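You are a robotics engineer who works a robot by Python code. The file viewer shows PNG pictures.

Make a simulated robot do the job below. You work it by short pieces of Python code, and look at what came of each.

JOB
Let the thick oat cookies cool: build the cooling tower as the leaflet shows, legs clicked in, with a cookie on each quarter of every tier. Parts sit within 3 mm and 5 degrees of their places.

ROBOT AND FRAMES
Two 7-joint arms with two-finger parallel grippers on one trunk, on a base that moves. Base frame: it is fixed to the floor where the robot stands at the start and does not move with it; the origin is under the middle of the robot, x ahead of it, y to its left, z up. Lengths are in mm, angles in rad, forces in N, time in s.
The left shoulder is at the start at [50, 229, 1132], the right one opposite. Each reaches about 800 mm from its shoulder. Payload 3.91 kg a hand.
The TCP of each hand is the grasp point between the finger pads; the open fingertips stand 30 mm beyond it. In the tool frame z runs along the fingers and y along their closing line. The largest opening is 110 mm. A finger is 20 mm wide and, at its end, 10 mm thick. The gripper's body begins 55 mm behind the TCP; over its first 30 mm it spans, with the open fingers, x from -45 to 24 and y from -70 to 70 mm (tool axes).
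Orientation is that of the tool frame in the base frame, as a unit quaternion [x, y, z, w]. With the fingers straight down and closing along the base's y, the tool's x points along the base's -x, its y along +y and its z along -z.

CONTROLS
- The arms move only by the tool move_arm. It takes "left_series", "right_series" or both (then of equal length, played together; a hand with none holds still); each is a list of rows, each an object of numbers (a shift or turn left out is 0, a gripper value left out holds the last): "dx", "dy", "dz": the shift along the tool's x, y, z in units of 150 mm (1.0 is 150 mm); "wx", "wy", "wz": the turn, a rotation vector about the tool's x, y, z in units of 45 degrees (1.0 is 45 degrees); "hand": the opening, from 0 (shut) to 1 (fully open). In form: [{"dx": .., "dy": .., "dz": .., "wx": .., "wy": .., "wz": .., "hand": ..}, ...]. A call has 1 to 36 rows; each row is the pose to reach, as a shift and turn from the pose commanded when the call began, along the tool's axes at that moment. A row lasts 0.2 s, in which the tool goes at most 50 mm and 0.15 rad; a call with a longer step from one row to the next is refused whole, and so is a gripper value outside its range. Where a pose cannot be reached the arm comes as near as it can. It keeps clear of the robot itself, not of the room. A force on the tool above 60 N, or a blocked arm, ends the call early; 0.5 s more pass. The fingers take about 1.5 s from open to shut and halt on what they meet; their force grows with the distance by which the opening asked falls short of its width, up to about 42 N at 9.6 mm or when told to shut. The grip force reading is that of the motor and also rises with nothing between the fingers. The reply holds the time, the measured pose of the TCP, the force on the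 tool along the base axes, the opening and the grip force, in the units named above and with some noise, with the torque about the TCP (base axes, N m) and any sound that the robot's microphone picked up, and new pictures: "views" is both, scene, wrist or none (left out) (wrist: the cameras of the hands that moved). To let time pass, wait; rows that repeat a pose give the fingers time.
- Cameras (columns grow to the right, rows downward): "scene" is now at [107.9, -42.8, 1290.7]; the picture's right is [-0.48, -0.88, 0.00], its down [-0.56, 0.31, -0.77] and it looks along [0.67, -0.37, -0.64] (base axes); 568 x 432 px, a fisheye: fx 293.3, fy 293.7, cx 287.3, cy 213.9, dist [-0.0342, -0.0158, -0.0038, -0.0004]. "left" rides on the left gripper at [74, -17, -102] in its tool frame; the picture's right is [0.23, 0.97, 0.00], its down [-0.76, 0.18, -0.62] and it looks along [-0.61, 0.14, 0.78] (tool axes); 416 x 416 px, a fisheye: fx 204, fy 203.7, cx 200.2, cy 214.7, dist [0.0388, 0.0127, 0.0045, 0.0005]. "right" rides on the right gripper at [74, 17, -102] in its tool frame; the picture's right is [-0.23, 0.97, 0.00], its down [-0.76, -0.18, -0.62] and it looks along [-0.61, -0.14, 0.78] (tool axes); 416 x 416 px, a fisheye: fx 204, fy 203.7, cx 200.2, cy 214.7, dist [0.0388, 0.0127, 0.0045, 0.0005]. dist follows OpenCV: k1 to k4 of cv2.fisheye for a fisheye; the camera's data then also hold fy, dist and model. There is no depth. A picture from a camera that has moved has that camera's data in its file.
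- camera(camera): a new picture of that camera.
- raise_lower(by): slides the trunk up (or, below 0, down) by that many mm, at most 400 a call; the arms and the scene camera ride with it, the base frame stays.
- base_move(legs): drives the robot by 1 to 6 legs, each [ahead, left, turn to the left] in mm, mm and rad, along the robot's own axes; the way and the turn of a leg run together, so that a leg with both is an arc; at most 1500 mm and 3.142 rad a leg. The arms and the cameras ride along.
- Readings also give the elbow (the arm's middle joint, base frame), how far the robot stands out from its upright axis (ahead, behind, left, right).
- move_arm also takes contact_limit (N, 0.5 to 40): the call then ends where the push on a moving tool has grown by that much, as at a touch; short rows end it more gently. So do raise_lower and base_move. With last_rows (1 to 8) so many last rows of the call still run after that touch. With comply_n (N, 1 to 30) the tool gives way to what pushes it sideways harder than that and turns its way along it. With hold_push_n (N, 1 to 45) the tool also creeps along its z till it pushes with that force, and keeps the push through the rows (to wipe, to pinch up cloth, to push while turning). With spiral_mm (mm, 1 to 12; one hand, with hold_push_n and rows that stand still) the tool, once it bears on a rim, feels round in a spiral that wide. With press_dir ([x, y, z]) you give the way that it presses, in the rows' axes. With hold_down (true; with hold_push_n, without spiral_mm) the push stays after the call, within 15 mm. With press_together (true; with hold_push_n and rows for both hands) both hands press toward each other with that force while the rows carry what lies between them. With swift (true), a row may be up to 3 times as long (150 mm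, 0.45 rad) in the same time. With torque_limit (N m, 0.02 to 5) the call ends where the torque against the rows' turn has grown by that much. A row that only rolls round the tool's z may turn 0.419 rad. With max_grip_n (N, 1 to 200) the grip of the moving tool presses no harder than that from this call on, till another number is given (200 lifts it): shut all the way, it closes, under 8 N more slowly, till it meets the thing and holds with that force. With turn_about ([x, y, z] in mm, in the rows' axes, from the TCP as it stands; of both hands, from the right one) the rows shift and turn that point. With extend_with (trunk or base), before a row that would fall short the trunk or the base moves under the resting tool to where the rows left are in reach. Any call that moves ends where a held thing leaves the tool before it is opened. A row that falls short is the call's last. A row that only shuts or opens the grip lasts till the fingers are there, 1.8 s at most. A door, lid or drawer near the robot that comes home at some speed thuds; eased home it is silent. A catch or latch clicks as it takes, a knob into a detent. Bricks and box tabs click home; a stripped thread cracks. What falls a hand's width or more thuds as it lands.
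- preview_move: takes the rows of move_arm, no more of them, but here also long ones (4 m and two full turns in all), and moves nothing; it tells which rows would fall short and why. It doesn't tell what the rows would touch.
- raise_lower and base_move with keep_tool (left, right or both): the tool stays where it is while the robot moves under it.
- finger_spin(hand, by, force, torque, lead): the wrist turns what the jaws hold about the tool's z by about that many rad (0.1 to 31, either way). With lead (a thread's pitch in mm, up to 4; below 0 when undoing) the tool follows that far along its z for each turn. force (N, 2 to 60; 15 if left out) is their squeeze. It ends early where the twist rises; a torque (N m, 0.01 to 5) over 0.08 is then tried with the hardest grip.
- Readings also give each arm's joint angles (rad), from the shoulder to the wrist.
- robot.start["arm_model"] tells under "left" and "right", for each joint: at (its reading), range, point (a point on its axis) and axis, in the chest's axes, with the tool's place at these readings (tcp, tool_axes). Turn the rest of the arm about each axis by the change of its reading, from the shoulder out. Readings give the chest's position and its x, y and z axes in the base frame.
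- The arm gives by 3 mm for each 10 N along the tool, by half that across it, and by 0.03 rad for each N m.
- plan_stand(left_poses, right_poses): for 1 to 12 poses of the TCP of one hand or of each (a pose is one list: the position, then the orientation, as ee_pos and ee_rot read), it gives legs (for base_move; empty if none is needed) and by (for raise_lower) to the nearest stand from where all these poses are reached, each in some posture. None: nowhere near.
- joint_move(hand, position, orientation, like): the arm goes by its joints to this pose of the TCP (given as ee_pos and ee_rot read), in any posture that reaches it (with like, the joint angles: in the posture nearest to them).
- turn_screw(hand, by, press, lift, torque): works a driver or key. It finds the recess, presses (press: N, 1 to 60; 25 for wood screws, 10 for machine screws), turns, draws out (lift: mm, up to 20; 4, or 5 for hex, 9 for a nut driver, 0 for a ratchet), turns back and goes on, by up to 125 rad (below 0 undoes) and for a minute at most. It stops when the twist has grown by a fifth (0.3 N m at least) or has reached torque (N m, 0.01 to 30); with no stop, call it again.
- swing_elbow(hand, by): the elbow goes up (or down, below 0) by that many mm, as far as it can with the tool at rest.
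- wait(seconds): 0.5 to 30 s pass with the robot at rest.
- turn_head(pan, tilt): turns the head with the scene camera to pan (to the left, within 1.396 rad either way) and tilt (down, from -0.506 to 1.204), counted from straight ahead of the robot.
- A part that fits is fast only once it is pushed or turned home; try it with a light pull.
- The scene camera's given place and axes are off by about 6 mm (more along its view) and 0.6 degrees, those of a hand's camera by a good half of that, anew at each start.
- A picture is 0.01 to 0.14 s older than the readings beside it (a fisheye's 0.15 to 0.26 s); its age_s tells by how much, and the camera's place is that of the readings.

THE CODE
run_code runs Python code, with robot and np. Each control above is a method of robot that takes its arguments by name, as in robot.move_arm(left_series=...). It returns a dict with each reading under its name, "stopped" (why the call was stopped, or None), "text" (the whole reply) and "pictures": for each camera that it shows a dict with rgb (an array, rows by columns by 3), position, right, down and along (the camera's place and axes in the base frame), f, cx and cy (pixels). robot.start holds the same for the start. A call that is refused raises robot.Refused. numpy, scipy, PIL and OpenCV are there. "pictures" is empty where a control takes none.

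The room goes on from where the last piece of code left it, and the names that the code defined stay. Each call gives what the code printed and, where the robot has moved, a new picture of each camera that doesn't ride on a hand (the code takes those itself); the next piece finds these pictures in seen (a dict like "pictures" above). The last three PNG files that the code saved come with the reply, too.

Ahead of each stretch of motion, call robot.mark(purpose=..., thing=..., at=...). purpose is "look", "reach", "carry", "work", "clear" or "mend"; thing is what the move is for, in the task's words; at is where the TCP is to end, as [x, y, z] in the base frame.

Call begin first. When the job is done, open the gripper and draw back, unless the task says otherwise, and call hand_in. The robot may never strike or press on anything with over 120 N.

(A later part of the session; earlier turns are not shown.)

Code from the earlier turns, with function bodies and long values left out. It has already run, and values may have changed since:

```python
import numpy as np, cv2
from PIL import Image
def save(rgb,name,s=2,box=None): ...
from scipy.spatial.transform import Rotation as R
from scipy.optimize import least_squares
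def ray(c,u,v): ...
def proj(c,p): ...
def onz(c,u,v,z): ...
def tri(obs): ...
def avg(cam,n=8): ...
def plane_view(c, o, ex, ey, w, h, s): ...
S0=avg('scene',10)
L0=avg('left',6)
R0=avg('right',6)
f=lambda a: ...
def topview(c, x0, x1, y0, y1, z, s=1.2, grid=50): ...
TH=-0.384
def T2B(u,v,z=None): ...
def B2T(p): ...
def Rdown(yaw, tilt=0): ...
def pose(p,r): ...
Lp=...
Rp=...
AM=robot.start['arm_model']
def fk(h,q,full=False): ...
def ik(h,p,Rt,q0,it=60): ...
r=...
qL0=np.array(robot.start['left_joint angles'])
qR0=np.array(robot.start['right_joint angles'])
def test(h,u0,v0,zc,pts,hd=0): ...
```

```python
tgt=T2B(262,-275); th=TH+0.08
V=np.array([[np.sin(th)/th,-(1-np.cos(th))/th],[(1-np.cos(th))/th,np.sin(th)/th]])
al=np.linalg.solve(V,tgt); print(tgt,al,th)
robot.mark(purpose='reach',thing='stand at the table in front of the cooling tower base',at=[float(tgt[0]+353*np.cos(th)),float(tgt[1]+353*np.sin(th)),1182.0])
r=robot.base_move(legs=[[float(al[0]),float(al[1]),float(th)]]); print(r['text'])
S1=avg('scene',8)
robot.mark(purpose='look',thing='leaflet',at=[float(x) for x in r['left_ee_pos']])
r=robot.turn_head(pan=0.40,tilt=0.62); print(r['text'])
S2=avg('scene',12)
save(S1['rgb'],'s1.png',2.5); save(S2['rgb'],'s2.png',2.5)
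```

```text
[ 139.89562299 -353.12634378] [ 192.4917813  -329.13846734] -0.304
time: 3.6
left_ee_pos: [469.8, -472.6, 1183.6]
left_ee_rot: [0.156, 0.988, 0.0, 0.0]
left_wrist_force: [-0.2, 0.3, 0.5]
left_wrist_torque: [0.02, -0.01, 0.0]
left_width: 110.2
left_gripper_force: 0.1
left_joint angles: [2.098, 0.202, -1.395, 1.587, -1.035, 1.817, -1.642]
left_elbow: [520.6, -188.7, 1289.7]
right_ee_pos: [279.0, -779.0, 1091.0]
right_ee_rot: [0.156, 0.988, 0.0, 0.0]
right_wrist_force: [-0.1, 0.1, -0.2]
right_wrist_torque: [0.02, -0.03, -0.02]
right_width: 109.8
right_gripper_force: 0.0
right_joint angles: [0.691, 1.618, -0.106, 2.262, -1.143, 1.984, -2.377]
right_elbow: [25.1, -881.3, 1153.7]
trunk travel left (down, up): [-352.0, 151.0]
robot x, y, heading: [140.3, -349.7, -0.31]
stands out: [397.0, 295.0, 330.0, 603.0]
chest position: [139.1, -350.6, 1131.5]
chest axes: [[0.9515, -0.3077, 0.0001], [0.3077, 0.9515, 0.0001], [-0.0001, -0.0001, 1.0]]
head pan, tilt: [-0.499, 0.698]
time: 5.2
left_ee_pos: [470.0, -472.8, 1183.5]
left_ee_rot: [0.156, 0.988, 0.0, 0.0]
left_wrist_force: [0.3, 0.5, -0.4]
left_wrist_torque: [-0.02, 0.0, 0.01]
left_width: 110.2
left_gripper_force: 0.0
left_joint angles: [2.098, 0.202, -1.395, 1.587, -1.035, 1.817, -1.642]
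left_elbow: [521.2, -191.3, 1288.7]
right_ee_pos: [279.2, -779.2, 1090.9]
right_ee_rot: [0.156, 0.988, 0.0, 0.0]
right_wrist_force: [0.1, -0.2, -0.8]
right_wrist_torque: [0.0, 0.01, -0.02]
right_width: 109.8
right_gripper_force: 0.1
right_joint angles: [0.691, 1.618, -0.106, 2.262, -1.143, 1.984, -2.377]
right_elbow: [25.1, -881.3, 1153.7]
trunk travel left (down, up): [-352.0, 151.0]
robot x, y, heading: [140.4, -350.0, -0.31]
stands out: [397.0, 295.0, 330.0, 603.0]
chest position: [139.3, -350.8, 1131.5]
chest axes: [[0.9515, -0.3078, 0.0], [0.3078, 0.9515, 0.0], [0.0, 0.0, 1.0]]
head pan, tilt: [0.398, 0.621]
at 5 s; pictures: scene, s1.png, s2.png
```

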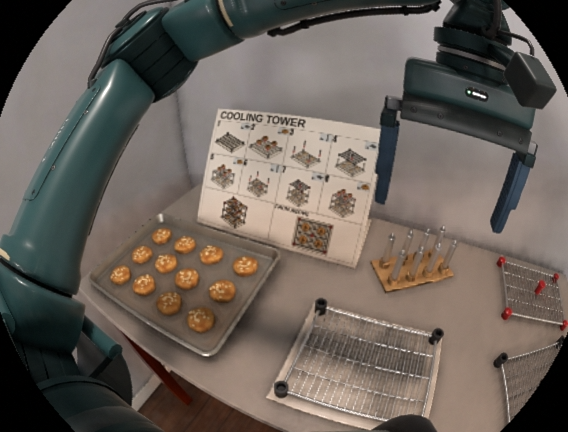

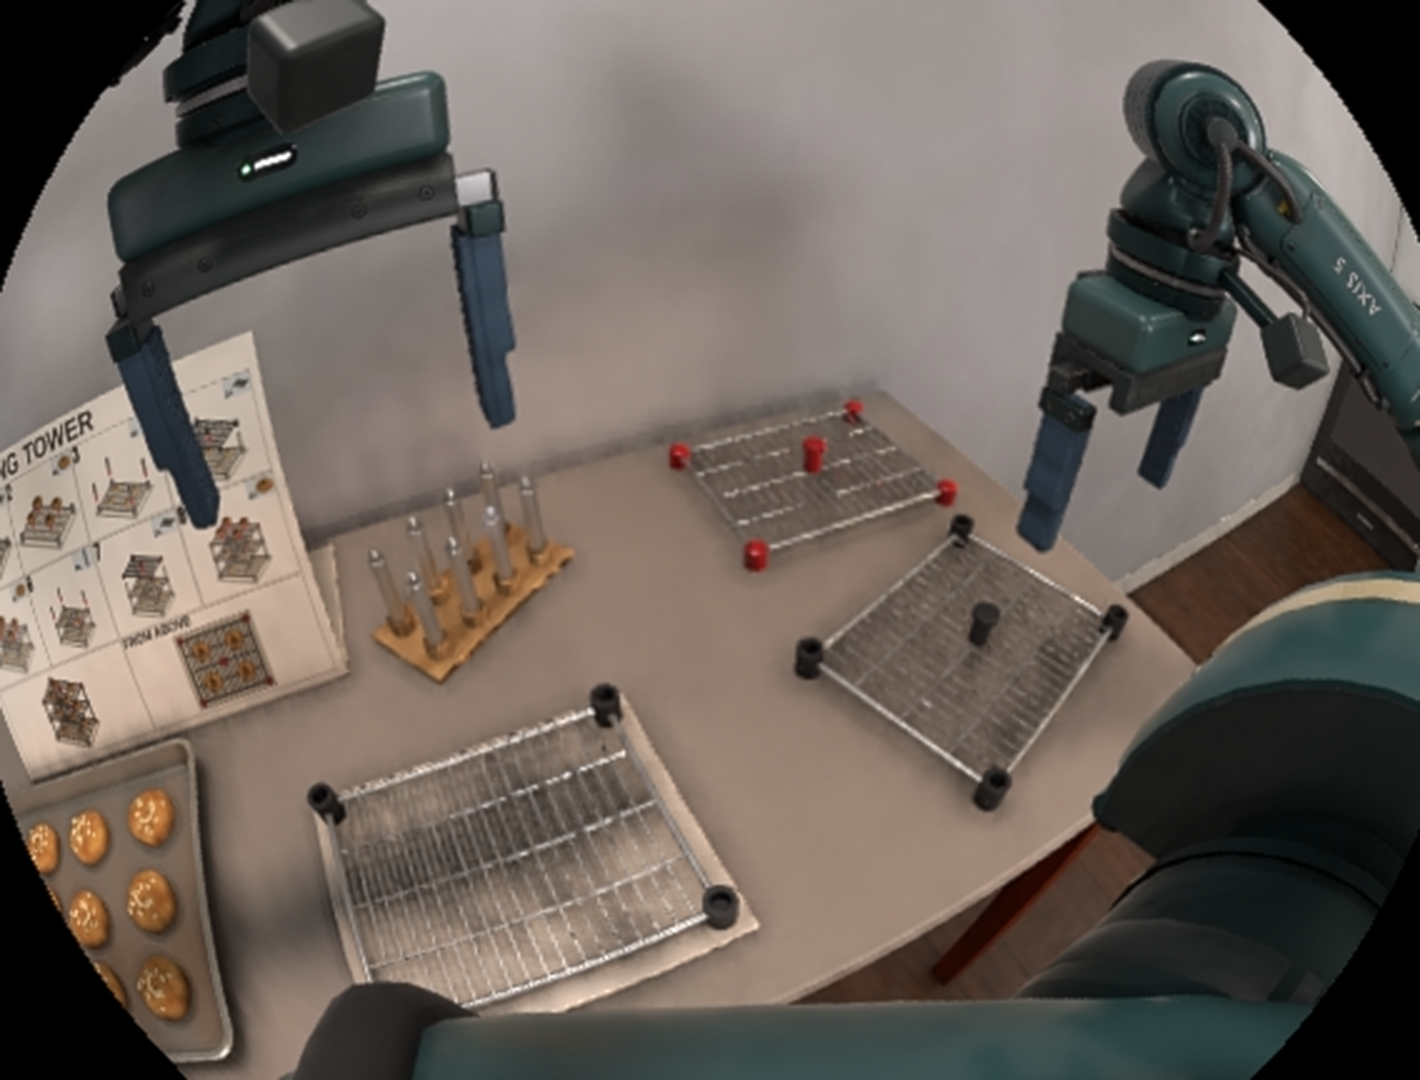

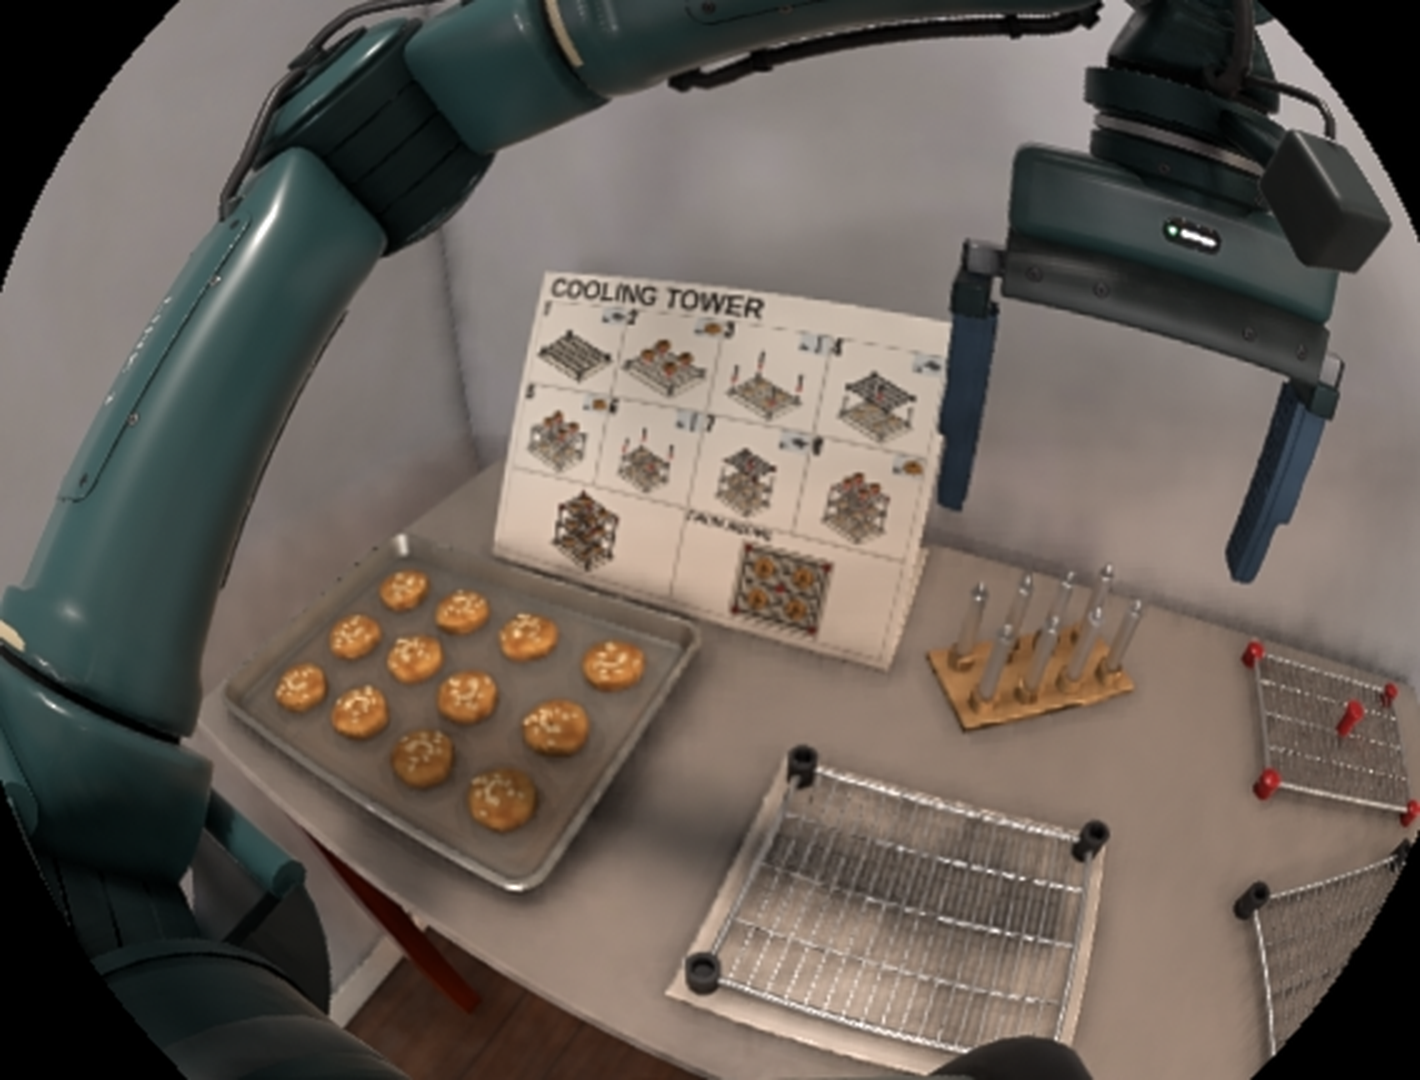

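```python
L1=avg('left',8); R1=avg('right',8)
def sharp(rgb,s,box,amt=1.2,sig=1.0,gain=1.0):
    a=np.asarray(rgb,np.float32)[box[1]:box[3],box[0]:box[2]]
    a=cv2.resize(a,None,fx=s,fy=s,interpolation=cv2.INTER_LANCZOS4)
    b=cv2.GaussianBlur(a,(0,0),sig*s)
    return ((a+amt*(a-b))*gain).clip(0,255).astype(np.uint8)
Image.fromarray(sharp(S2['rgb'],8,(192,102,388,272))).save('leaf.png')
a=sharp(S2['rgb'],9,(362,215,462,300)); b=sharp(S1['rgb'],8,(140,178,240,278))[:765]
Image.fromarray(np.hstack([a,b])).save('legs.png')
Image.fromarray(np.hstack([sharp(L1['rgb'],2,(0,0,416,416),0.5),sharp(R1['rgb'],2,(0,0,416,416),0.5)])).save('hands.png')
```

```text
at 5 s; pictures: leaf.png, legs.png, hands.png
```

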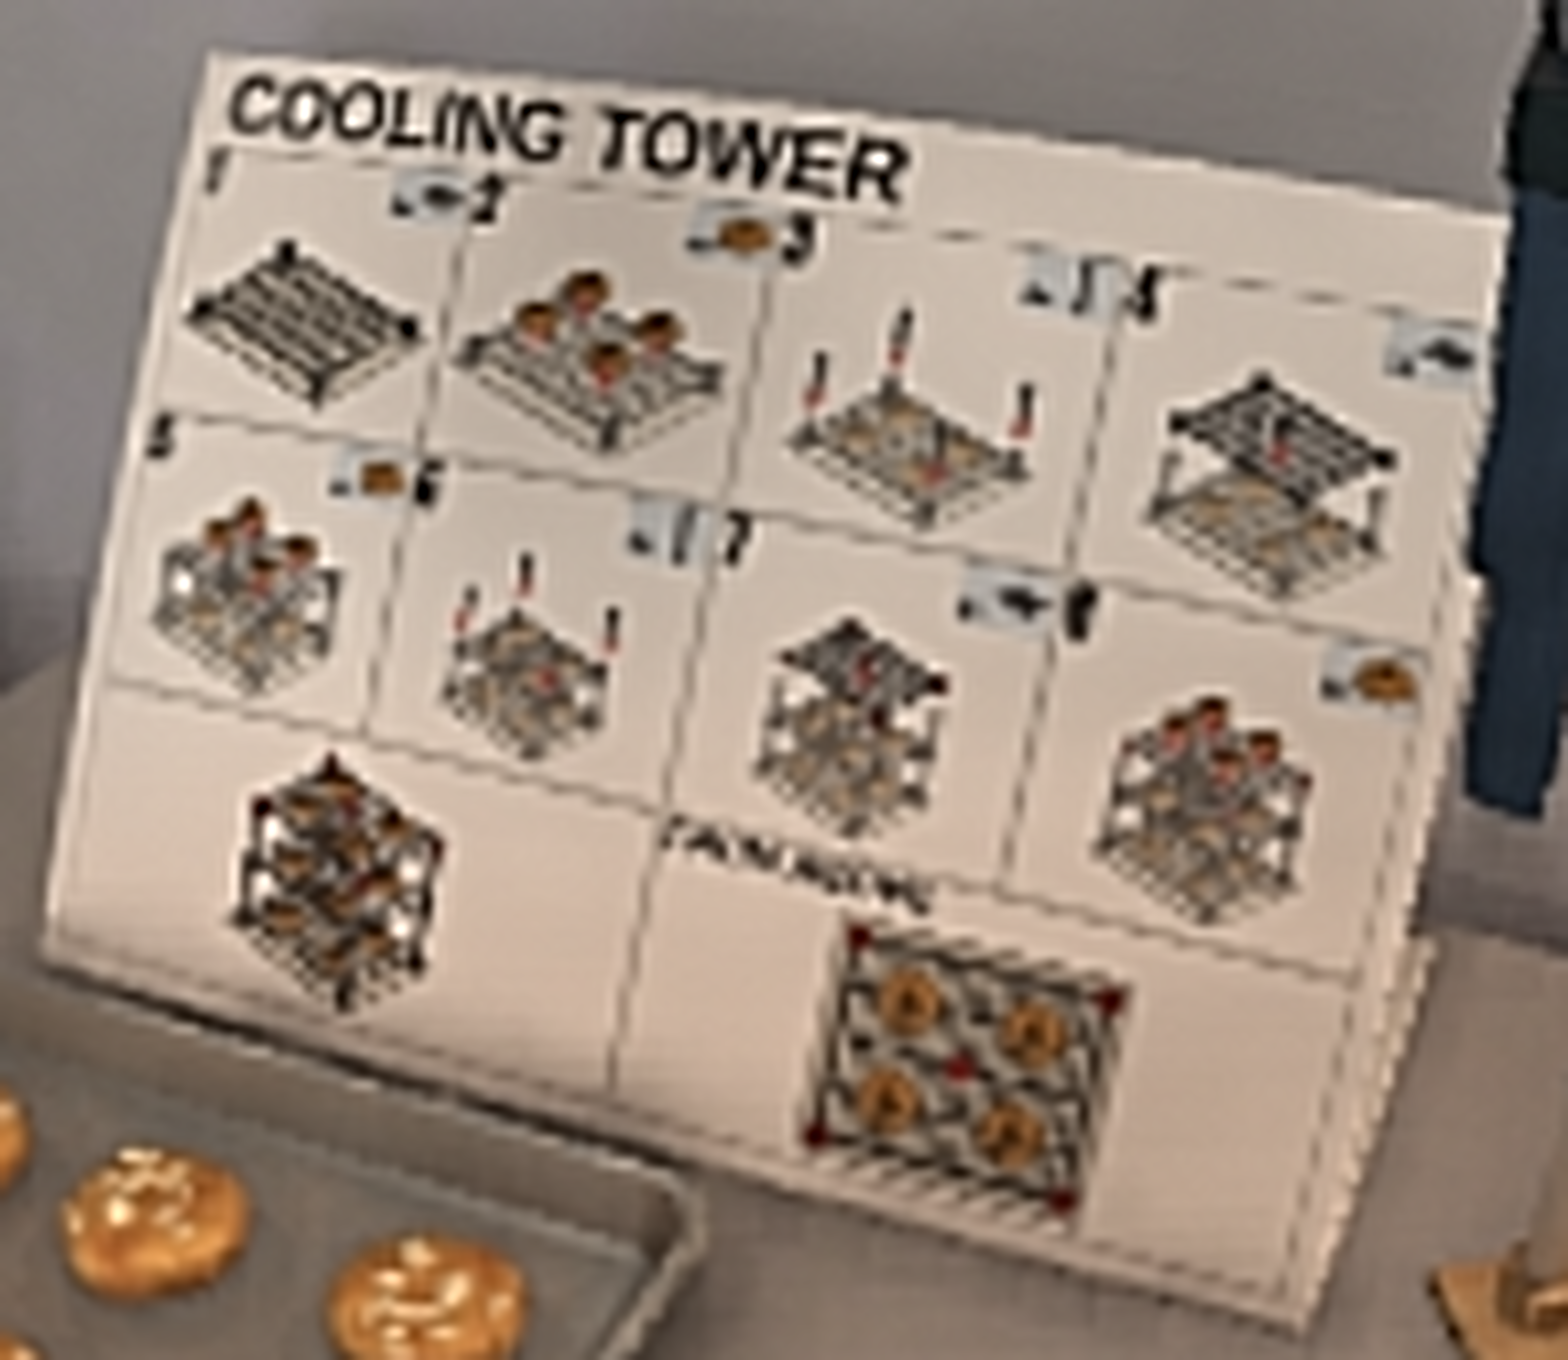

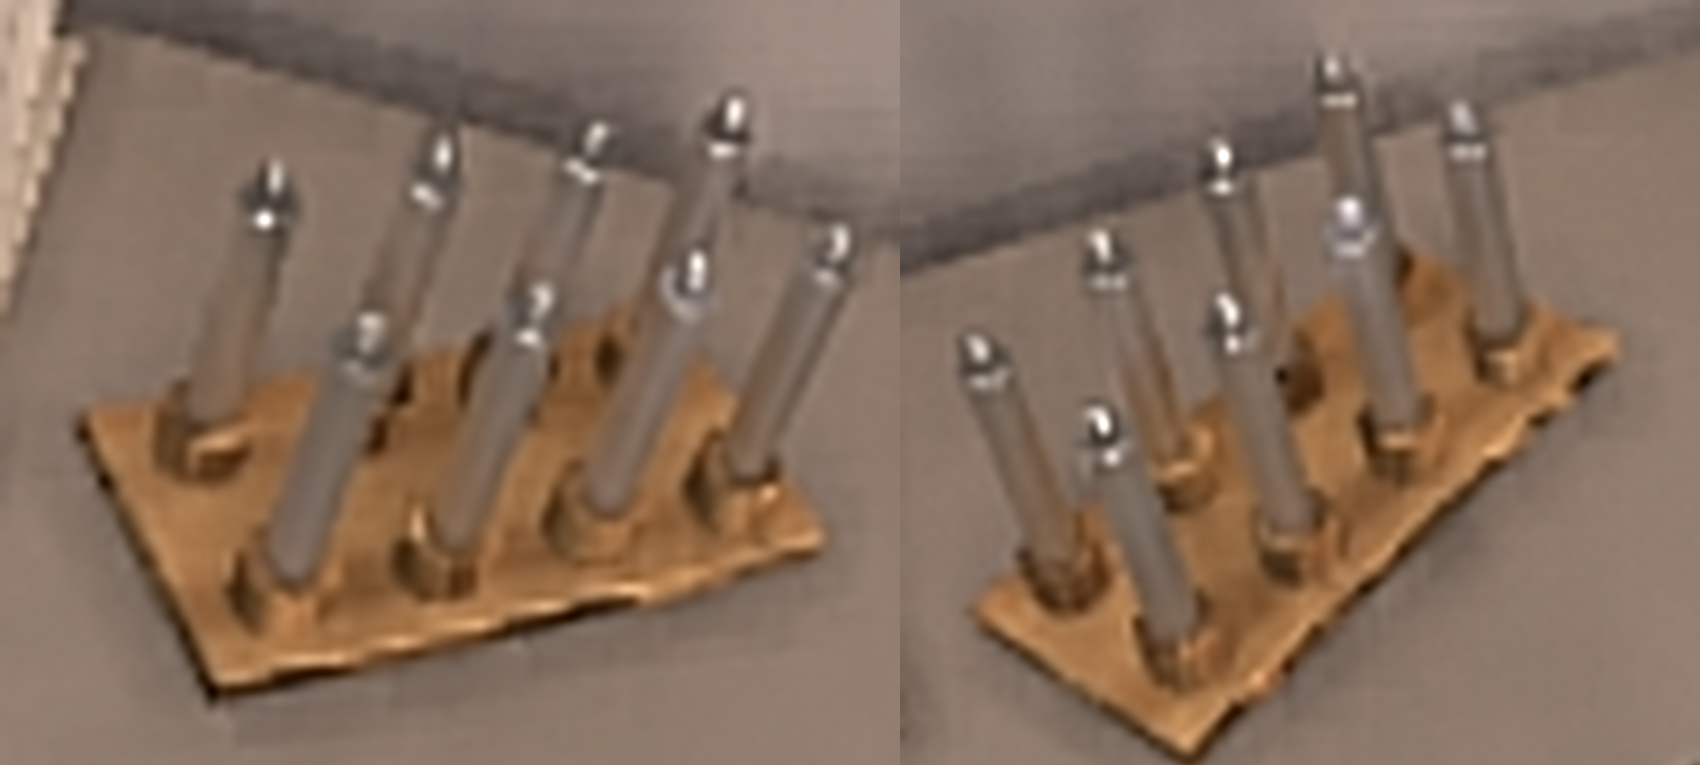

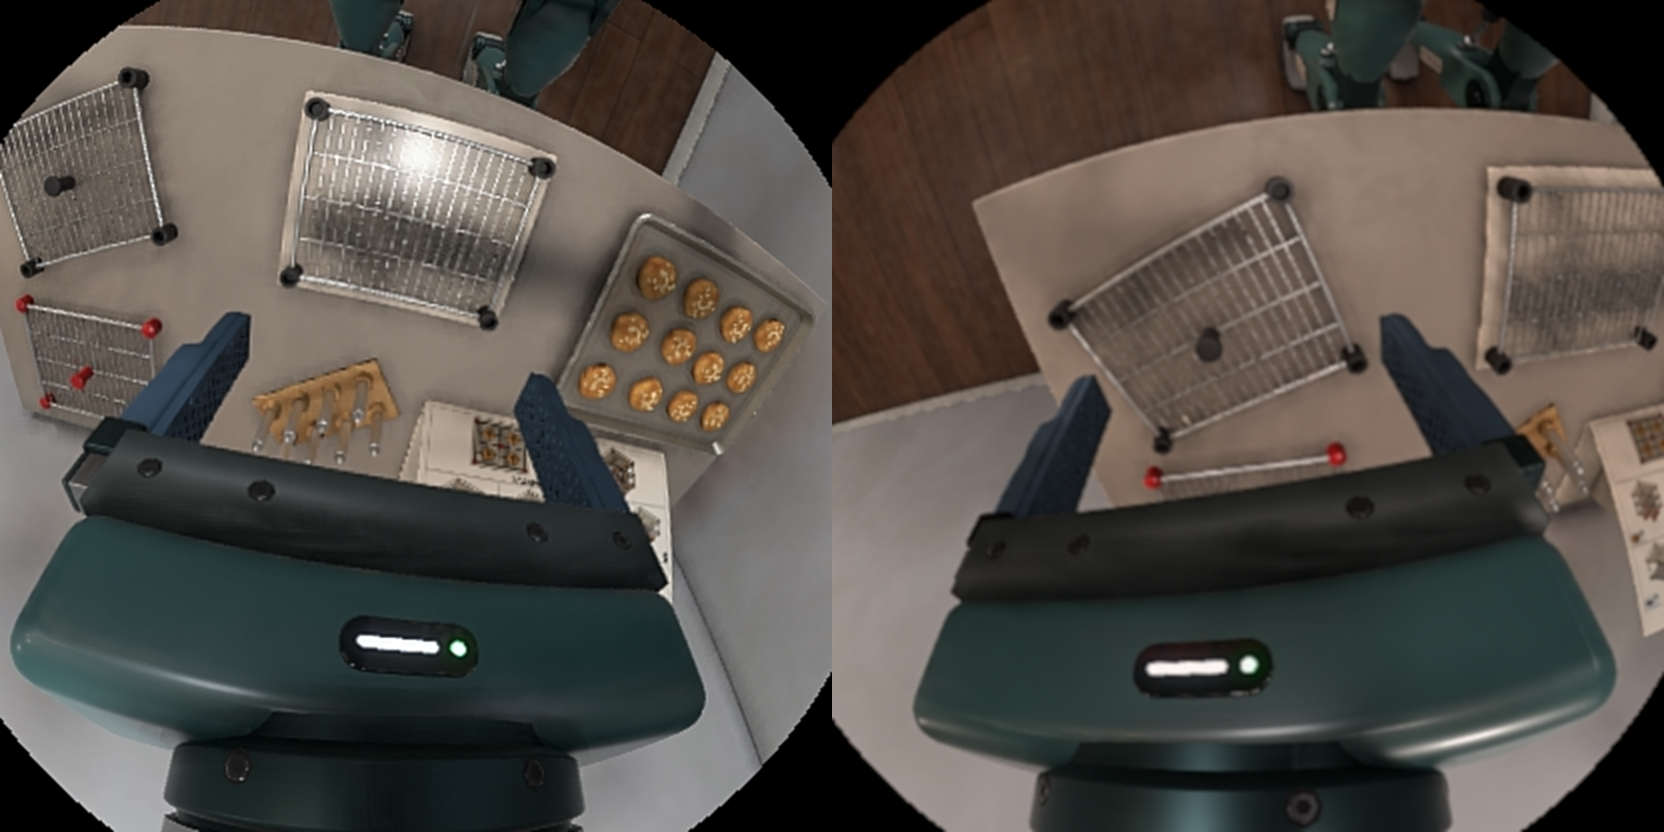

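```python
def crop(c,uv,hw=16,s=10,amt=0.6,gamma=1.0,marks=None):
    u0=int(round(uv[0]))-hw; v0=int(round(uv[1]))-hw
    a=np.pad(np.asarray(c['rgb'],np.float32),((100,100),(100,100),(0,0)))
    im=sharp(a,s,(u0+100,v0+100,u0+100+2*hw,v0+100+2*hw),amt)
    if gamma!=1: im=(255*(im/255.)**gamma).astype(np.uint8)
    im=np.ascontiguousarray(im)
    cv2.putText(im,f'{u0},{v0}',(2,12),0,0.45,(255,255,0),1)
    if marks is not None:
        for m in np.atleast_2d(marks):
            cv2.circle(im,(int(round((m[0]-u0+.5)*s-.5)),int(round((m[1]-v0+.5)*s-.5))),1,(0,255,0),-1)
    return im
def mosaic(ims,n,name):
    while len(ims)%n: ims=ims+[np.zeros_like(ims[0])]
    Image.fromarray(np.vstack([np.hstack(ims[i:i+n]) for i in range(0,len(ims),n)])).save(name)
g=lambda a:((a[0]+.5)/2-.5,(a[1]+.5)/2-.5)
gr=lambda a:((a[0]-832+.5)/2-.5,(a[1]+.5)/2-.5)
init={'FL':[(S2,f((703,972))),(L1,g((541,167)))],
'FR':[(S1,f((720,907))),(L1,g((317,108))),(R1,gr((1514,188)))],
'BL':[(S1,f((323,802))),(S2,f((802,763))),(L1,g((487,318))),(R1,gr((1645,338)))],
'BR':[(S1,f((605,702))),(S2,f((1092,838))),(L1,g((291,274))),(R1,gr((1497,360)))],
'm1':[(S1,f((990,788))),(L1,g((133,77))),(R1,gr((1278,189)))],
'm2':[(S1,f((809,657))),(S2,f((1252,900))),(L1,g((164,235))),(R1,gr((1353,358)))],
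'm3':[(S1,f((961,528))),(L1,g((31,267))),(R1,gr((1162,440)))],
'm4':[(S1,f((1113,622))),(R1,gr((1062,315)))],
'mp':[(S1,f((984,622))),(L1,g((58,186))),(R1,gr((1209,345)))],
'r1':[(S1,f((756,555))),(S2,f((1267,784))),(L1,g((151,327))),(R1,gr((1336,454)))],
'r2':[(S1,f((679,457))),(S2,f((1253,655)))],
'r3':[(S1,f((853,410))),(S2,f((1390,693))),(L1,g((46,401)))],
'r4':[(S1,f((946,492))),(L1,g((24,304))),(R1,gr((1153,477)))],
'rp':[(S1,f((814,454))),(S2,f((1350,717))),(L1,g((81,377)))]}
for k,v in init.items():
    p,e=tri([(c,*uv) for c,uv in v]); print(k,p.round(1),e)
ims=[]
for k in ['FL','FR','BL','BR','m1','m2','mp','r1','rp']:
    ims+=[crop(c,uv,14,10,0.6,0.65) for c,uv in init[k]]
mosaic(ims,6,'m.png')
for cam in ['scene','left','right']:
    a=[robot.camera(camera=cam) for i in range(5)]
    print(cam,np.std([x['pictures'][cam]['position'] for x in a],0),np.std([x['pictures'][cam]['along'] for x in a],0))
print(a[0]['text'])
```

```text
FL [ 414.5 -329.9  860.2] [array([0.6, 0.6]), array([0.5, 0.4])]
FR [ 341.2 -540.4  863.5] [array([-1.9, -0.2]), array([-0.4, -1.7]), array([-0.7,  0.8])]
BL [ 576.4 -384.6  867.3] [array([0.4, 0. ]), array([-0.1,  2.3]), array([0.7, 0.4]), array([0.3, 1.5])]
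BR [ 505.8 -595.5  867.5] [array([-0.8,  0.9]), array([-1.1,  2.1]), array([-1.6,  0.1]), array([0.6, 2.1])]
m1 [ 260.1 -726.8  855.3] [array([-2.8,  1. ]), array([-1.7, -1.6]), array([-0.8,  0.8])]
m2 [ 433.5 -736.5  857.8] [array([-2. ,  0.6]), array([-1.4,  1.1]), array([-2.3, -1.5]), array([-0.2,  2. ])]
m3 [ 420.8 -955.   858.4] [array([-2.5,  2.4]), array([-2.1, -0.9]), array([-0.6,  1.7])]
m4 [ 245.1 -930.   878.2] [array([-0.6, -0.6]), array([-0.6, -0.9])]
mp [ 341.6 -842.1  877.6] [array([-3.6,  1.1]), array([-2. , -1.9]), array([-1.2,  1. ])]
r1 [ 542.1 -798.1  856.7] [array([-1.5,  0.9]), array([-1.1,  1.5]), array([-2. , -0.4]), array([0.1, 1.7])]
r2 [ 718.5 -877.2  845.5] [array([-0.1, -0.6]), array([-0.2,  0.6])]
r3 [  627.2 -1068.6   859.1] [array([-1.4,  0.5]), array([-1.1,  1.2]), array([-2.5,  0.5])]
r4 [  465.8 -1005.5   852. ] [array([-2.5,  1.8]), array([-1.6, -1.1]), array([-0.8,  1.6])]
rp [ 586.5 -935.9  879.4] [array([-1.7,  0.2]), array([-0.9,  1.4]), array([-2.3,  0.4])]
scene [0. 0. 0.] [1.11022302e-16 0.00000000e+00 0.00000000e+00]
left [0. 0. 0.] [0. 0. 0.]
right [0. 0. 0.] [0. 0. 0.]
taken
at 5 s; pictures: m.png
```

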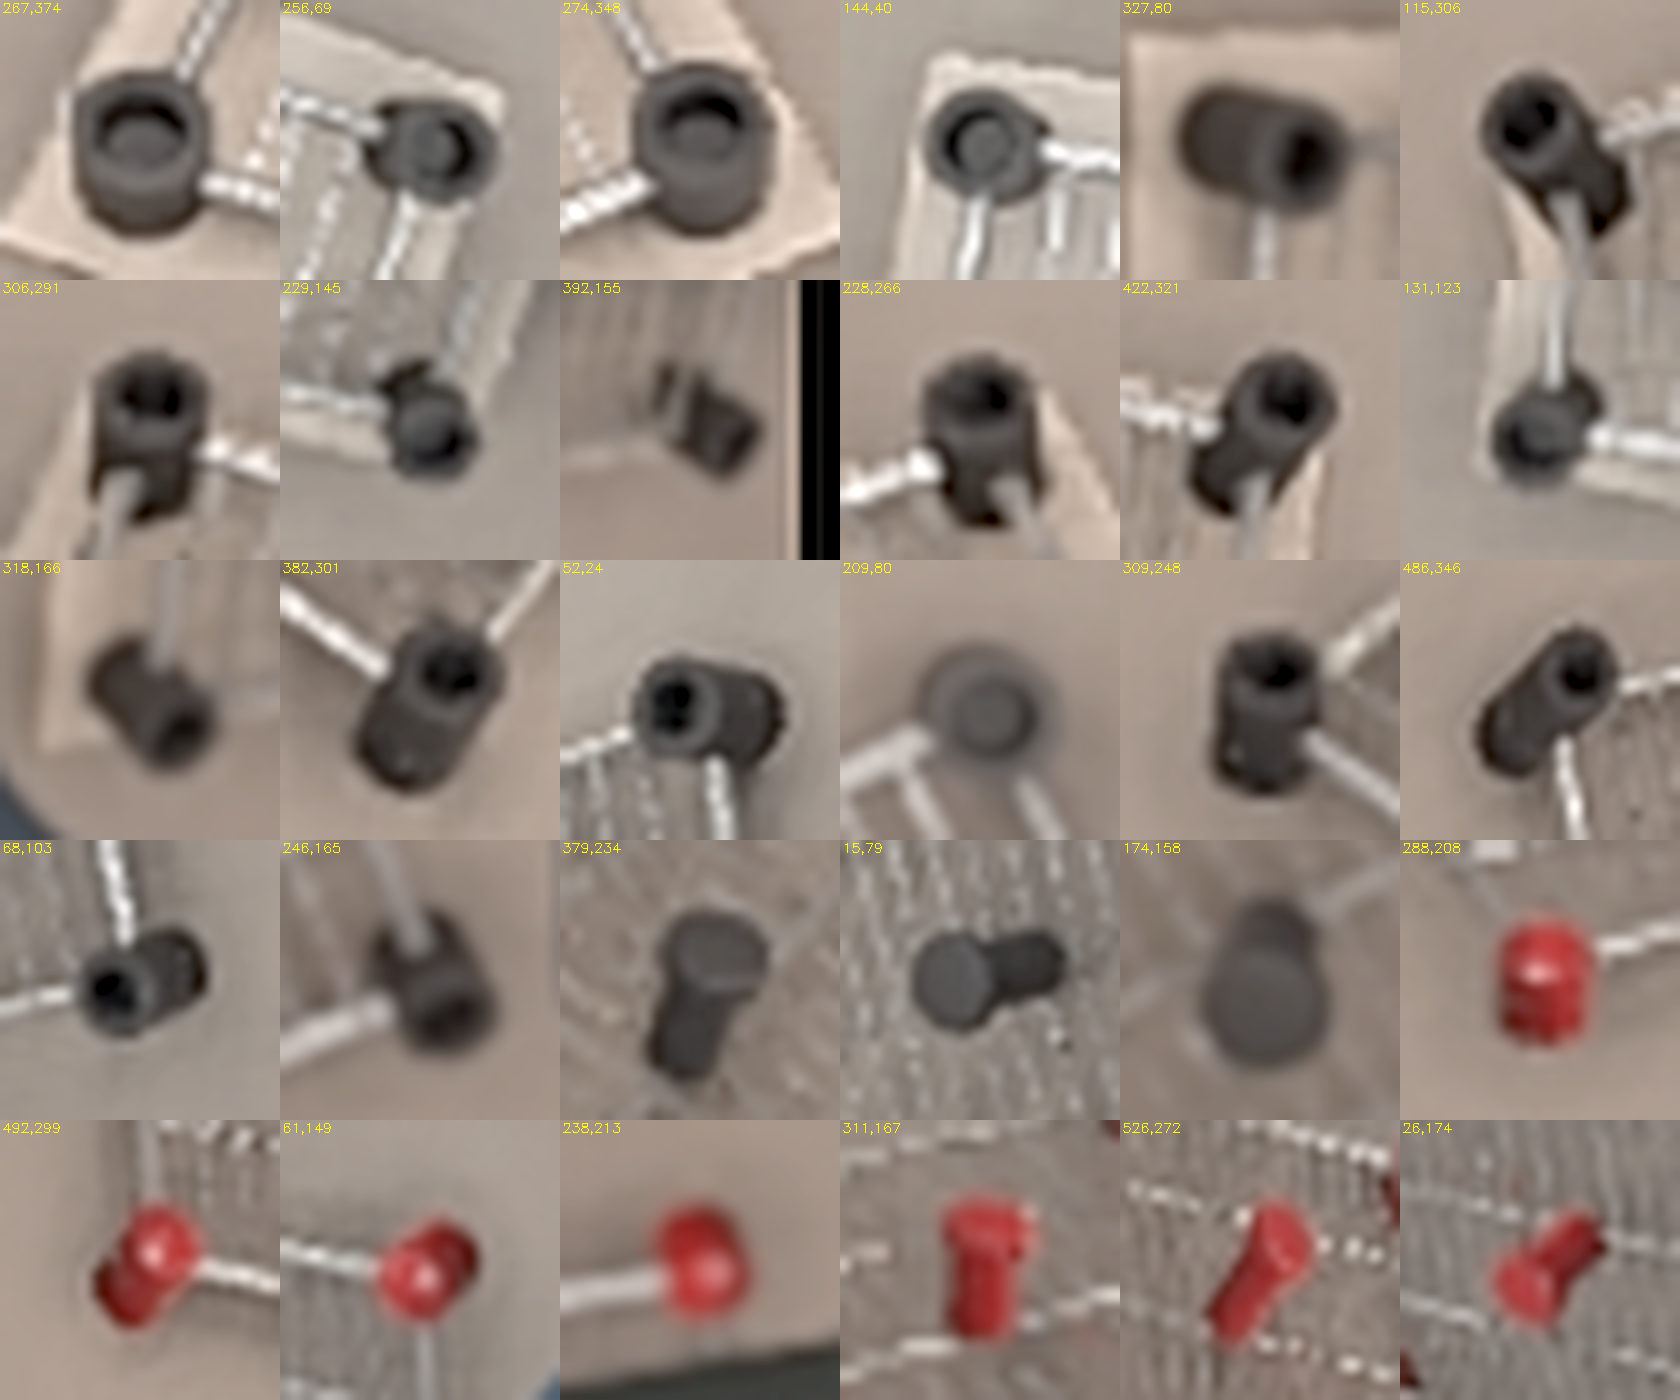

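```python
from scipy.ndimage import map_coordinates, gaussian_filter
VIEWS={}
def addview(name,c,cam): c['cam']=cam; VIEWS[name]=c; return c
for n,c,cam in [('S1',S1,'scene'),('S2',S2,'scene'),('L1',L1,'left'),('R1',R1,'right')]: addview(n,c,cam)
PAR={}; SIG={}; PRI={}
def setpar(k,v,s): PAR[k]=np.atleast_1d(np.array(v,float)); PRI[k]=PAR[k].copy(); SIG[k]=np.ones(len(PAR[k]))*s
setpar('c_scene',[0]*6,[4,4,6,.008,.008,.008]); setpar('c_left',[0]*6,[2.5,2.5,3.5,.005,.005,.005]); setpar('c_right',[0]*6,[2.5,2.5,3.5,.005,.005,.005])
setpar('eb',[0,0,0],0.3)
setpar('zt',[848],10); setpar('ab',[110,85],10)
setpar('base',[460,-462,-0.32],[20,20,.2]); setpar('mid',[341,-838,-0.05],[20,20,.2]); setpar('red',[586,-935,-0.37],[20,20,.2])
setpar('sb',[11,2,28],[3,2,8]); setpar('sm',[11,0,28],[3,0.05,8]); setpar('sr',[11,0,20],[3,0.05,8])
CI={'scene':0,'left':1,'right':2}
def cal(c,P=None,name=None):
    P=P or PAR; d=P['c_'+c['cam']].copy()
    if name and 'v_'+name in P: d=d+P['v_'+name]
    M=np.array([c['right'],c['down'],c['along']]).T
    U,_,Vt=np.linalg.svd(M); M=U@Vt
    M2=M@R.from_rotvec(d[3:]).as_matrix()
    o=dict(c); o['position']=np.array(c['position'])+M@d[:3]; o['right'],o['down'],o['along']=M2.T
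    return o
CS={'FL':(-1,1),'FR':(-1,-1),'BL':(1,1),'BR':(1,-1),'C':(0,0)}
def rackxy(P,rk,cn):
    x,y,t=P[rk][:3]; a,b=P['ab']; sx,sy=CS[cn]
    return np.array([x+np.cos(t)*sx*b-np.sin(t)*sy*a,y+np.sin(t)*sx*b+np.cos(t)*sy*a])
ANG=np.linspace(0,2*np.pi,32,endpoint=False); CIRC=np.stack([np.cos(ANG),np.sin(ANG),0*ANG],1)
def shape(P,lm):
    rk,cn=lm
    if rk in('base','mid','red'):
        r,z0,z1=P[{'base':'sb','mid':'sm','red':'sr'}[rk]]; xy=rackxy(P,rk,cn); zt=P['zt'][0]
        return np.vstack([CIRC*r+[*xy,zt+z0],CIRC*r+[*xy,zt+z1]])
    return SHAPES[rk](P,cn)
SHAPES={}
NA=np.linspace(0,2*np.pi,72,endpoint=False); NN=np.stack([np.cos(NA),np.sin(NA)],1)
def hull_pts(q,n=48):
    h=cv2.convexHull(q.astype(np.float32),clockwise=False)[:,0].astype(float); h=np.vstack([h,h[:1]])
    s=np.r_[0,np.cumsum(np.linalg.norm(np.diff(h,axis=0),axis=1))]; t=np.linspace(0,s[-1],n,endpoint=False)
    I=lambda t:np.stack([np.interp(t%s[-1],s,h[:,0]),np.interp(t%s[-1],s,h[:,1])],1)
    p=I(t); d=I(t+s[-1]/40)-I(t-s[-1]/40); nr=np.stack([d[:,1],-d[:,0]],1); nr/=np.linalg.norm(nr,axis=1)[:,None]
    if np.mean(np.sum(nr*(p-p.mean(0)),1))<0: nr=-nr
    return p,nr
def feat(c,kind):
    k='F_'+kind
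    if k not in c:
        a=np.asarray(c['rgb'],np.float32)
        if kind=='dark': c[k]=np.minimum(a.mean(2),150)
        elif kind=='red': c[k]=np.minimum(a[...,1],150)
        elif kind=='cookie': c[k]=-(a[...,0]-a[...,2])/(a[...,0]+a[...,2]+20)*200
    return c[k]
def edges(c,q,kind,sr=2.5,n=48,thr=6):
    p,nr=hull_pts(q,n); F=feat(c,kind); t=np.arange(-sr-1,sr+1.01,0.125)
    X=p[:,None]+t[None,:,None]*nr[:,None]
    prof=map_coordinates(F,[X[...,1],X[...,0]],order=3,mode='nearest')
    gd=gaussian_filter(prof,(0,3),order=(0,1))*8; gd[:,:8]=0; gd[:,-8:]=0
    i=gd.argmax(1); ok=(gd.max(1)>thr)&(i>8)&(i<len(t)-9)
    return (p+t[i][:,None]*nr)[ok]
def sdist(q,e): return (e@NN.T-(q@NN.T).max(0)).max(1)
OBS={}   # (view,lm)-> edge points
def measure(vn,lm,kind,guess=None,sr=2.5,keep=True):
    c=VIEWS[vn]; q=proj(cal(c,name=vn),shape(PAR,lm))
    if guess is not None: q=q-q.mean(0)+guess
    for it in range(3):
        e=edges(c,q,kind,sr if it==0 else 1.5)
        if len(e)<10: return None
        d=least_squares(lambda d:sdist(q+d[:2],e)-d[2],[0,0,0],loss='soft_l1',f_scale=0.3).x; q=q+d[:2]
    if keep: OBS[(vn,lm)]=e
    return e
PTS=[]   # (view, fn(P)->3D, uv, sigma)
def solve(keys=None,verbose=True,obs=None):
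    keys=keys or list(PAR); obs=obs if obs is not None else list(OBS)
    def unpack(x):
        P=dict(PAR); i=0
        for k in keys: n=len(PAR[k]); P[k]=PRI[k]+x[i:i+n]*SIG[k]; i+=n
        return P
    def res(x,split=False):
        P=unpack(x); C={}; Sh={}; out=[]
        for (vn,lm) in obs:
            if vn not in C: C[vn]=cal(VIEWS[vn],P,vn)
            if lm not in Sh: Sh[lm]=shape(P,lm)
            d=sdist(proj(C[vn],Sh[lm]),OBS[(vn,lm)])-P['eb'][CI[VIEWS[vn]['cam']]]
            out.append(d if split else np.sign(d)*np.sqrt(2*np.log1p((d/0.35)**2/2))*0.45)
        for vn,fn,uv,s in PTS:
            if vn not in C: C[vn]=cal(VIEWS[vn],P,vn)
            d=proj(C[vn],fn(P))-uv; out.append(d if split else d/s)
        return out if split else np.concatenate(out+[x])
    x0=np.concatenate([(PAR[k]-PRI[k])/SIG[k] for k in keys])
    s=least_squares(res,x0,max_nfev=25,diff_step=None,x_scale=1.0)
    PAR.update(unpack(s.x)); cov=np.linalg.inv(s.jac.T@s.jac); sd=np.sqrt(np.diag(cov)); i=0
    for k in keys:
        n=len(PAR[k])
        if verbose and not k.startswith('v_'): print(k,np.round(PAR[k],4 if k[:2]=='c_' or k in('base','mid','red') else 2).tolist(),'+-',np.round(sd[i:i+n]*SIG[k],4 if k[:2]=='c_' else 2).tolist())
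        i+=n
    return res(s.x,True)
nm={id(S1):'S1',id(S2):'S2',id(L1):'L1',id(R1):'R1'}
lmap={'FL':('base','FL'),'FR':('base','FR'),'BL':('base','BL'),'BR':('base','BR'),'m1':('mid','FL'),'m2':('mid','BL'),'m3':('mid','BR'),'m4':('mid','FR'),'r1':('red','FL'),'r2':('red','BL'),'r3':('red','BR'),'r4':('red','FR')}
for k,lm in lmap.items():
    for c,uv in init[k]: measure(nm[id(c)],lm,'red' if k[0]=='r' else 'dark',np.array(uv))
import time
for n in VIEWS: setpar('v_'+n,[0]*6,[.3,.3,.3,.001,.001,.001])
t0=time.time()
PTS=[(nm[id(c)],(lambda P,lm=lm:shape(P,lm).mean(0)),np.array(uv),1.5) for k,lm in lmap.items() for c,uv in init[k]]
solve(verbose=False,obs=[]); PTS=[]
for it in range(2):
    rs=solve(verbose=(it==1))
    if it==0:
        for (vn,lm) in list(OBS): measure(vn,lm,'red' if lm[0]=='red' else 'dark')
print(time.time()-t0,[round(float(np.median(np.abs(x))),2) for x in rs])
def show(obs,name='m.png',n=8,hw=13,s=7):
    ims=[]
    for (vn,lm) in obs:
        q=proj(cal(VIEWS[vn],name=vn),shape(PAR,lm)); p,_=hull_pts(q,30)
        im=crop(VIEWS[vn],q.mean(0),hw,s,0.3,0.7,p); cv2.putText(im,vn+' '+str(lm[0])+str(lm[1]),(2,im.shape[0]-4),0,0.45,(255,255,0),1); ims.append(im)
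    mosaic(ims,n,name)
show(list(OBS))
```

```text
c_scene [-2.9224, 6.3397, 4.1843, -0.0008, -0.0033, 0.0005] +- [0.8738, 1.6392, 1.473, 0.0015, 0.0025, 0.0021]
c_left [3.3915, 1.0272, -5.9749, 0.002, -0.0003, 0.001] +- [1.1911, 1.6796, 1.9657, 0.0025, 0.0024, 0.0025]
c_right [-1.8977, -1.0994, -2.483, -0.004, -0.0017, -0.0022] +- [1.8843, 1.6429, 2.1406, 0.0025, 0.0025, 0.0025]
eb [-0.11, -0.09, -0.3] +- [0.12, 0.11, 0.13]
zt [836.74] +- [3.4]
ab [111.85, 87.8] +- [0.69, 0.54]
base [459.3675, -458.772, -0.32] +- [1.89, 1.14, 0.0]
mid [340.7662, -842.4188, -0.0498] +- [1.88, 2.78, 0.0]
red [589.1444, -935.0578, -0.3642] +- [3.15, 3.47, 0.0]
sb [10.53, 7.86, 34.07] +- [0.24, 0.65, 0.69]
sm [10.72, -0.0, 25.67] +- [0.27, 0.05, 0.56]
sr [10.25, -0.0, 18.58] +- [0.35, 0.05, 0.55]
16.35202646255493 [0.12, 0.15, 0.12, 0.11, 0.13, 0.15, 0.17, 0.18, 0.14, 0.15, 0.11, 0.14, 0.15, 0.15, 0.13, 0.29, 0.1, 0.09, 0.13, 0.13, 0.19, 0.14, 0.19, 0.13, 0.11, 0.12, 0.14, 0.11, 0.11, 0.15, 0.09, 0.17, 0.25, 0.11, 0.11, 0.08, 0.11]
at 5 s; pictures: m.png
```

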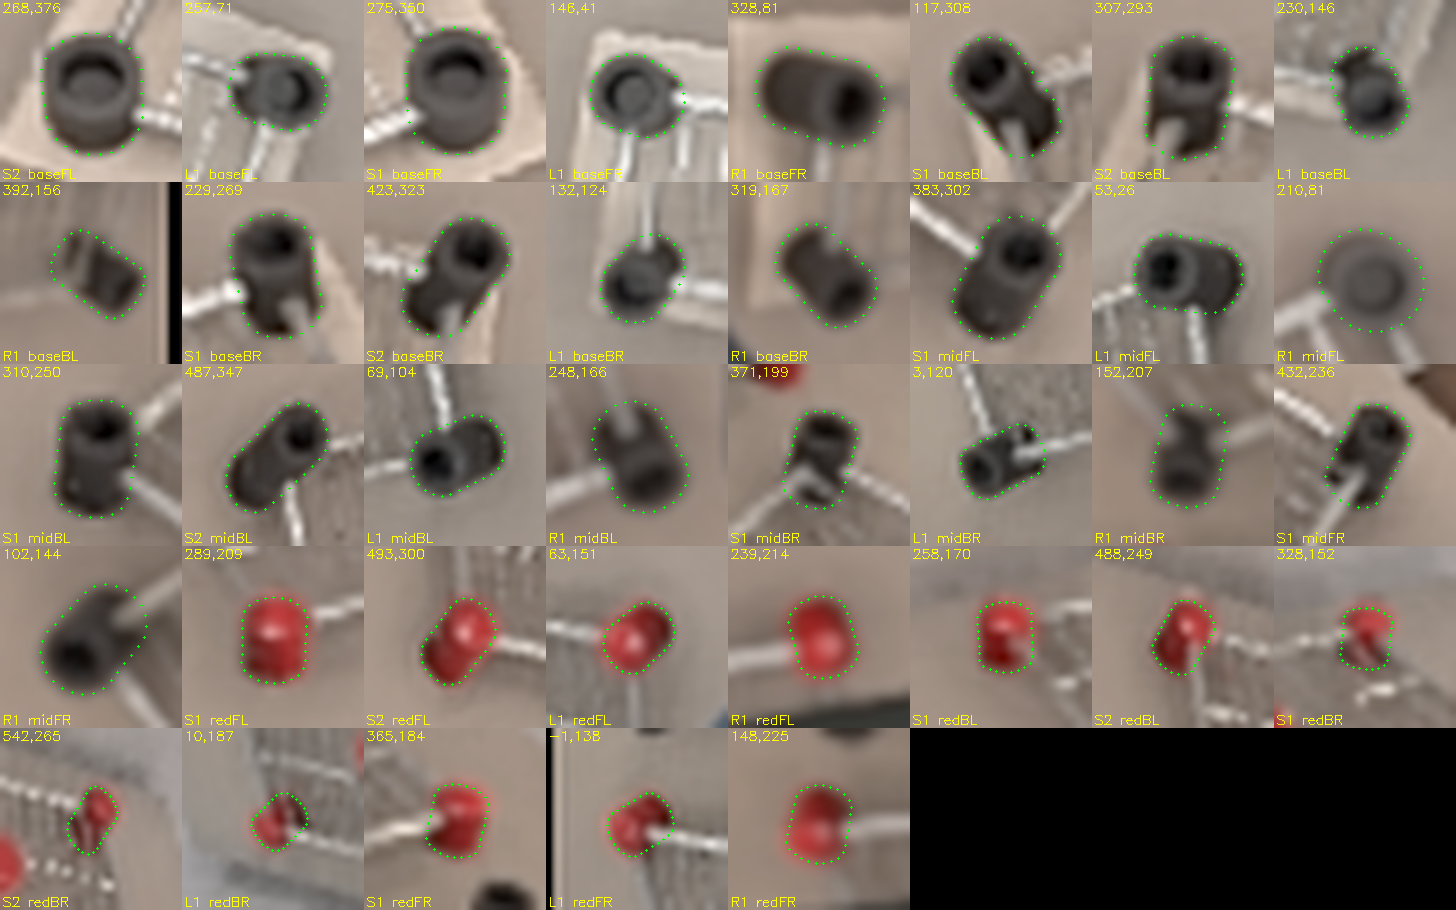

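```python
LAST=r
def hp(r,h): return np.array(r[h+'_ee_pos'],float),R.from_quat(r[h+'_ee_rot'])
print(LAST['left_ee_rot'],LAST['left_ee_pos'])
# tool pose recovered from a hand camera's nominal pose
def fingerbox(side,w=110,z0=0,z1=30):
    return np.array([[x,side*(w/2+t),z] for x in(-10,10) for t in(0,10) for z in(z0,z1)],float)
def boxedges(B):
    E=[]
    for i in range(8):
        for j in range(i+1,8):
            if bin(i^j).count('1')==1: E+= [B[i]+(B[j]-B[i])*t for t in np.linspace(0,1,9)]
    return np.array(E)
ims=[]
for vn,h in [('L1','left'),('R1','right'),('S1','left'),('S1','right'),('S2','left')]:
    p,rr=hp(LAST,h)
    for side in(-1,1):
        B=rr.apply(boxedges(fingerbox(side)))+p; q=proj(cal(VIEWS[vn]),B)
        ims.append(crop(VIEWS[vn],proj(cal(VIEWS[vn]),rr.apply([0,side*60,16])+p),24,8,0.3,0.6,q))
mosaic(ims,4,'m.png')
for vn,h in [('L1','left'),('R1','right')]:
    p,rr=hp(LAST,h); c=VIEWS[vn]; print(rr.inv().apply(c['position']-p),rr.inv().apply(np.array([c['right'],c['down'],c['along']])))
```

```text
[0.156, 0.988, 0.0, 0.0] [470.0, -472.8, 1183.5]
[  74.27459459  -17.32756757 -100.6       ] [[ 2.29144865e-01  9.73350811e-01  8.00000000e-04]
 [-7.60952973e-01  1.79697838e-01 -6.23500000e-01]
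 [-6.07003784e-01  1.42242703e-01  7.81900000e-01]]
[  73.21621622   17.7027027  -103.3       ] [[-0.22649892  0.97407351 -0.0014    ]
 [-0.76042865 -0.17764811 -0.6246    ]
 [-0.60866757 -0.14039459  0.7809    ]]
at 5 s; pictures: m.png
```

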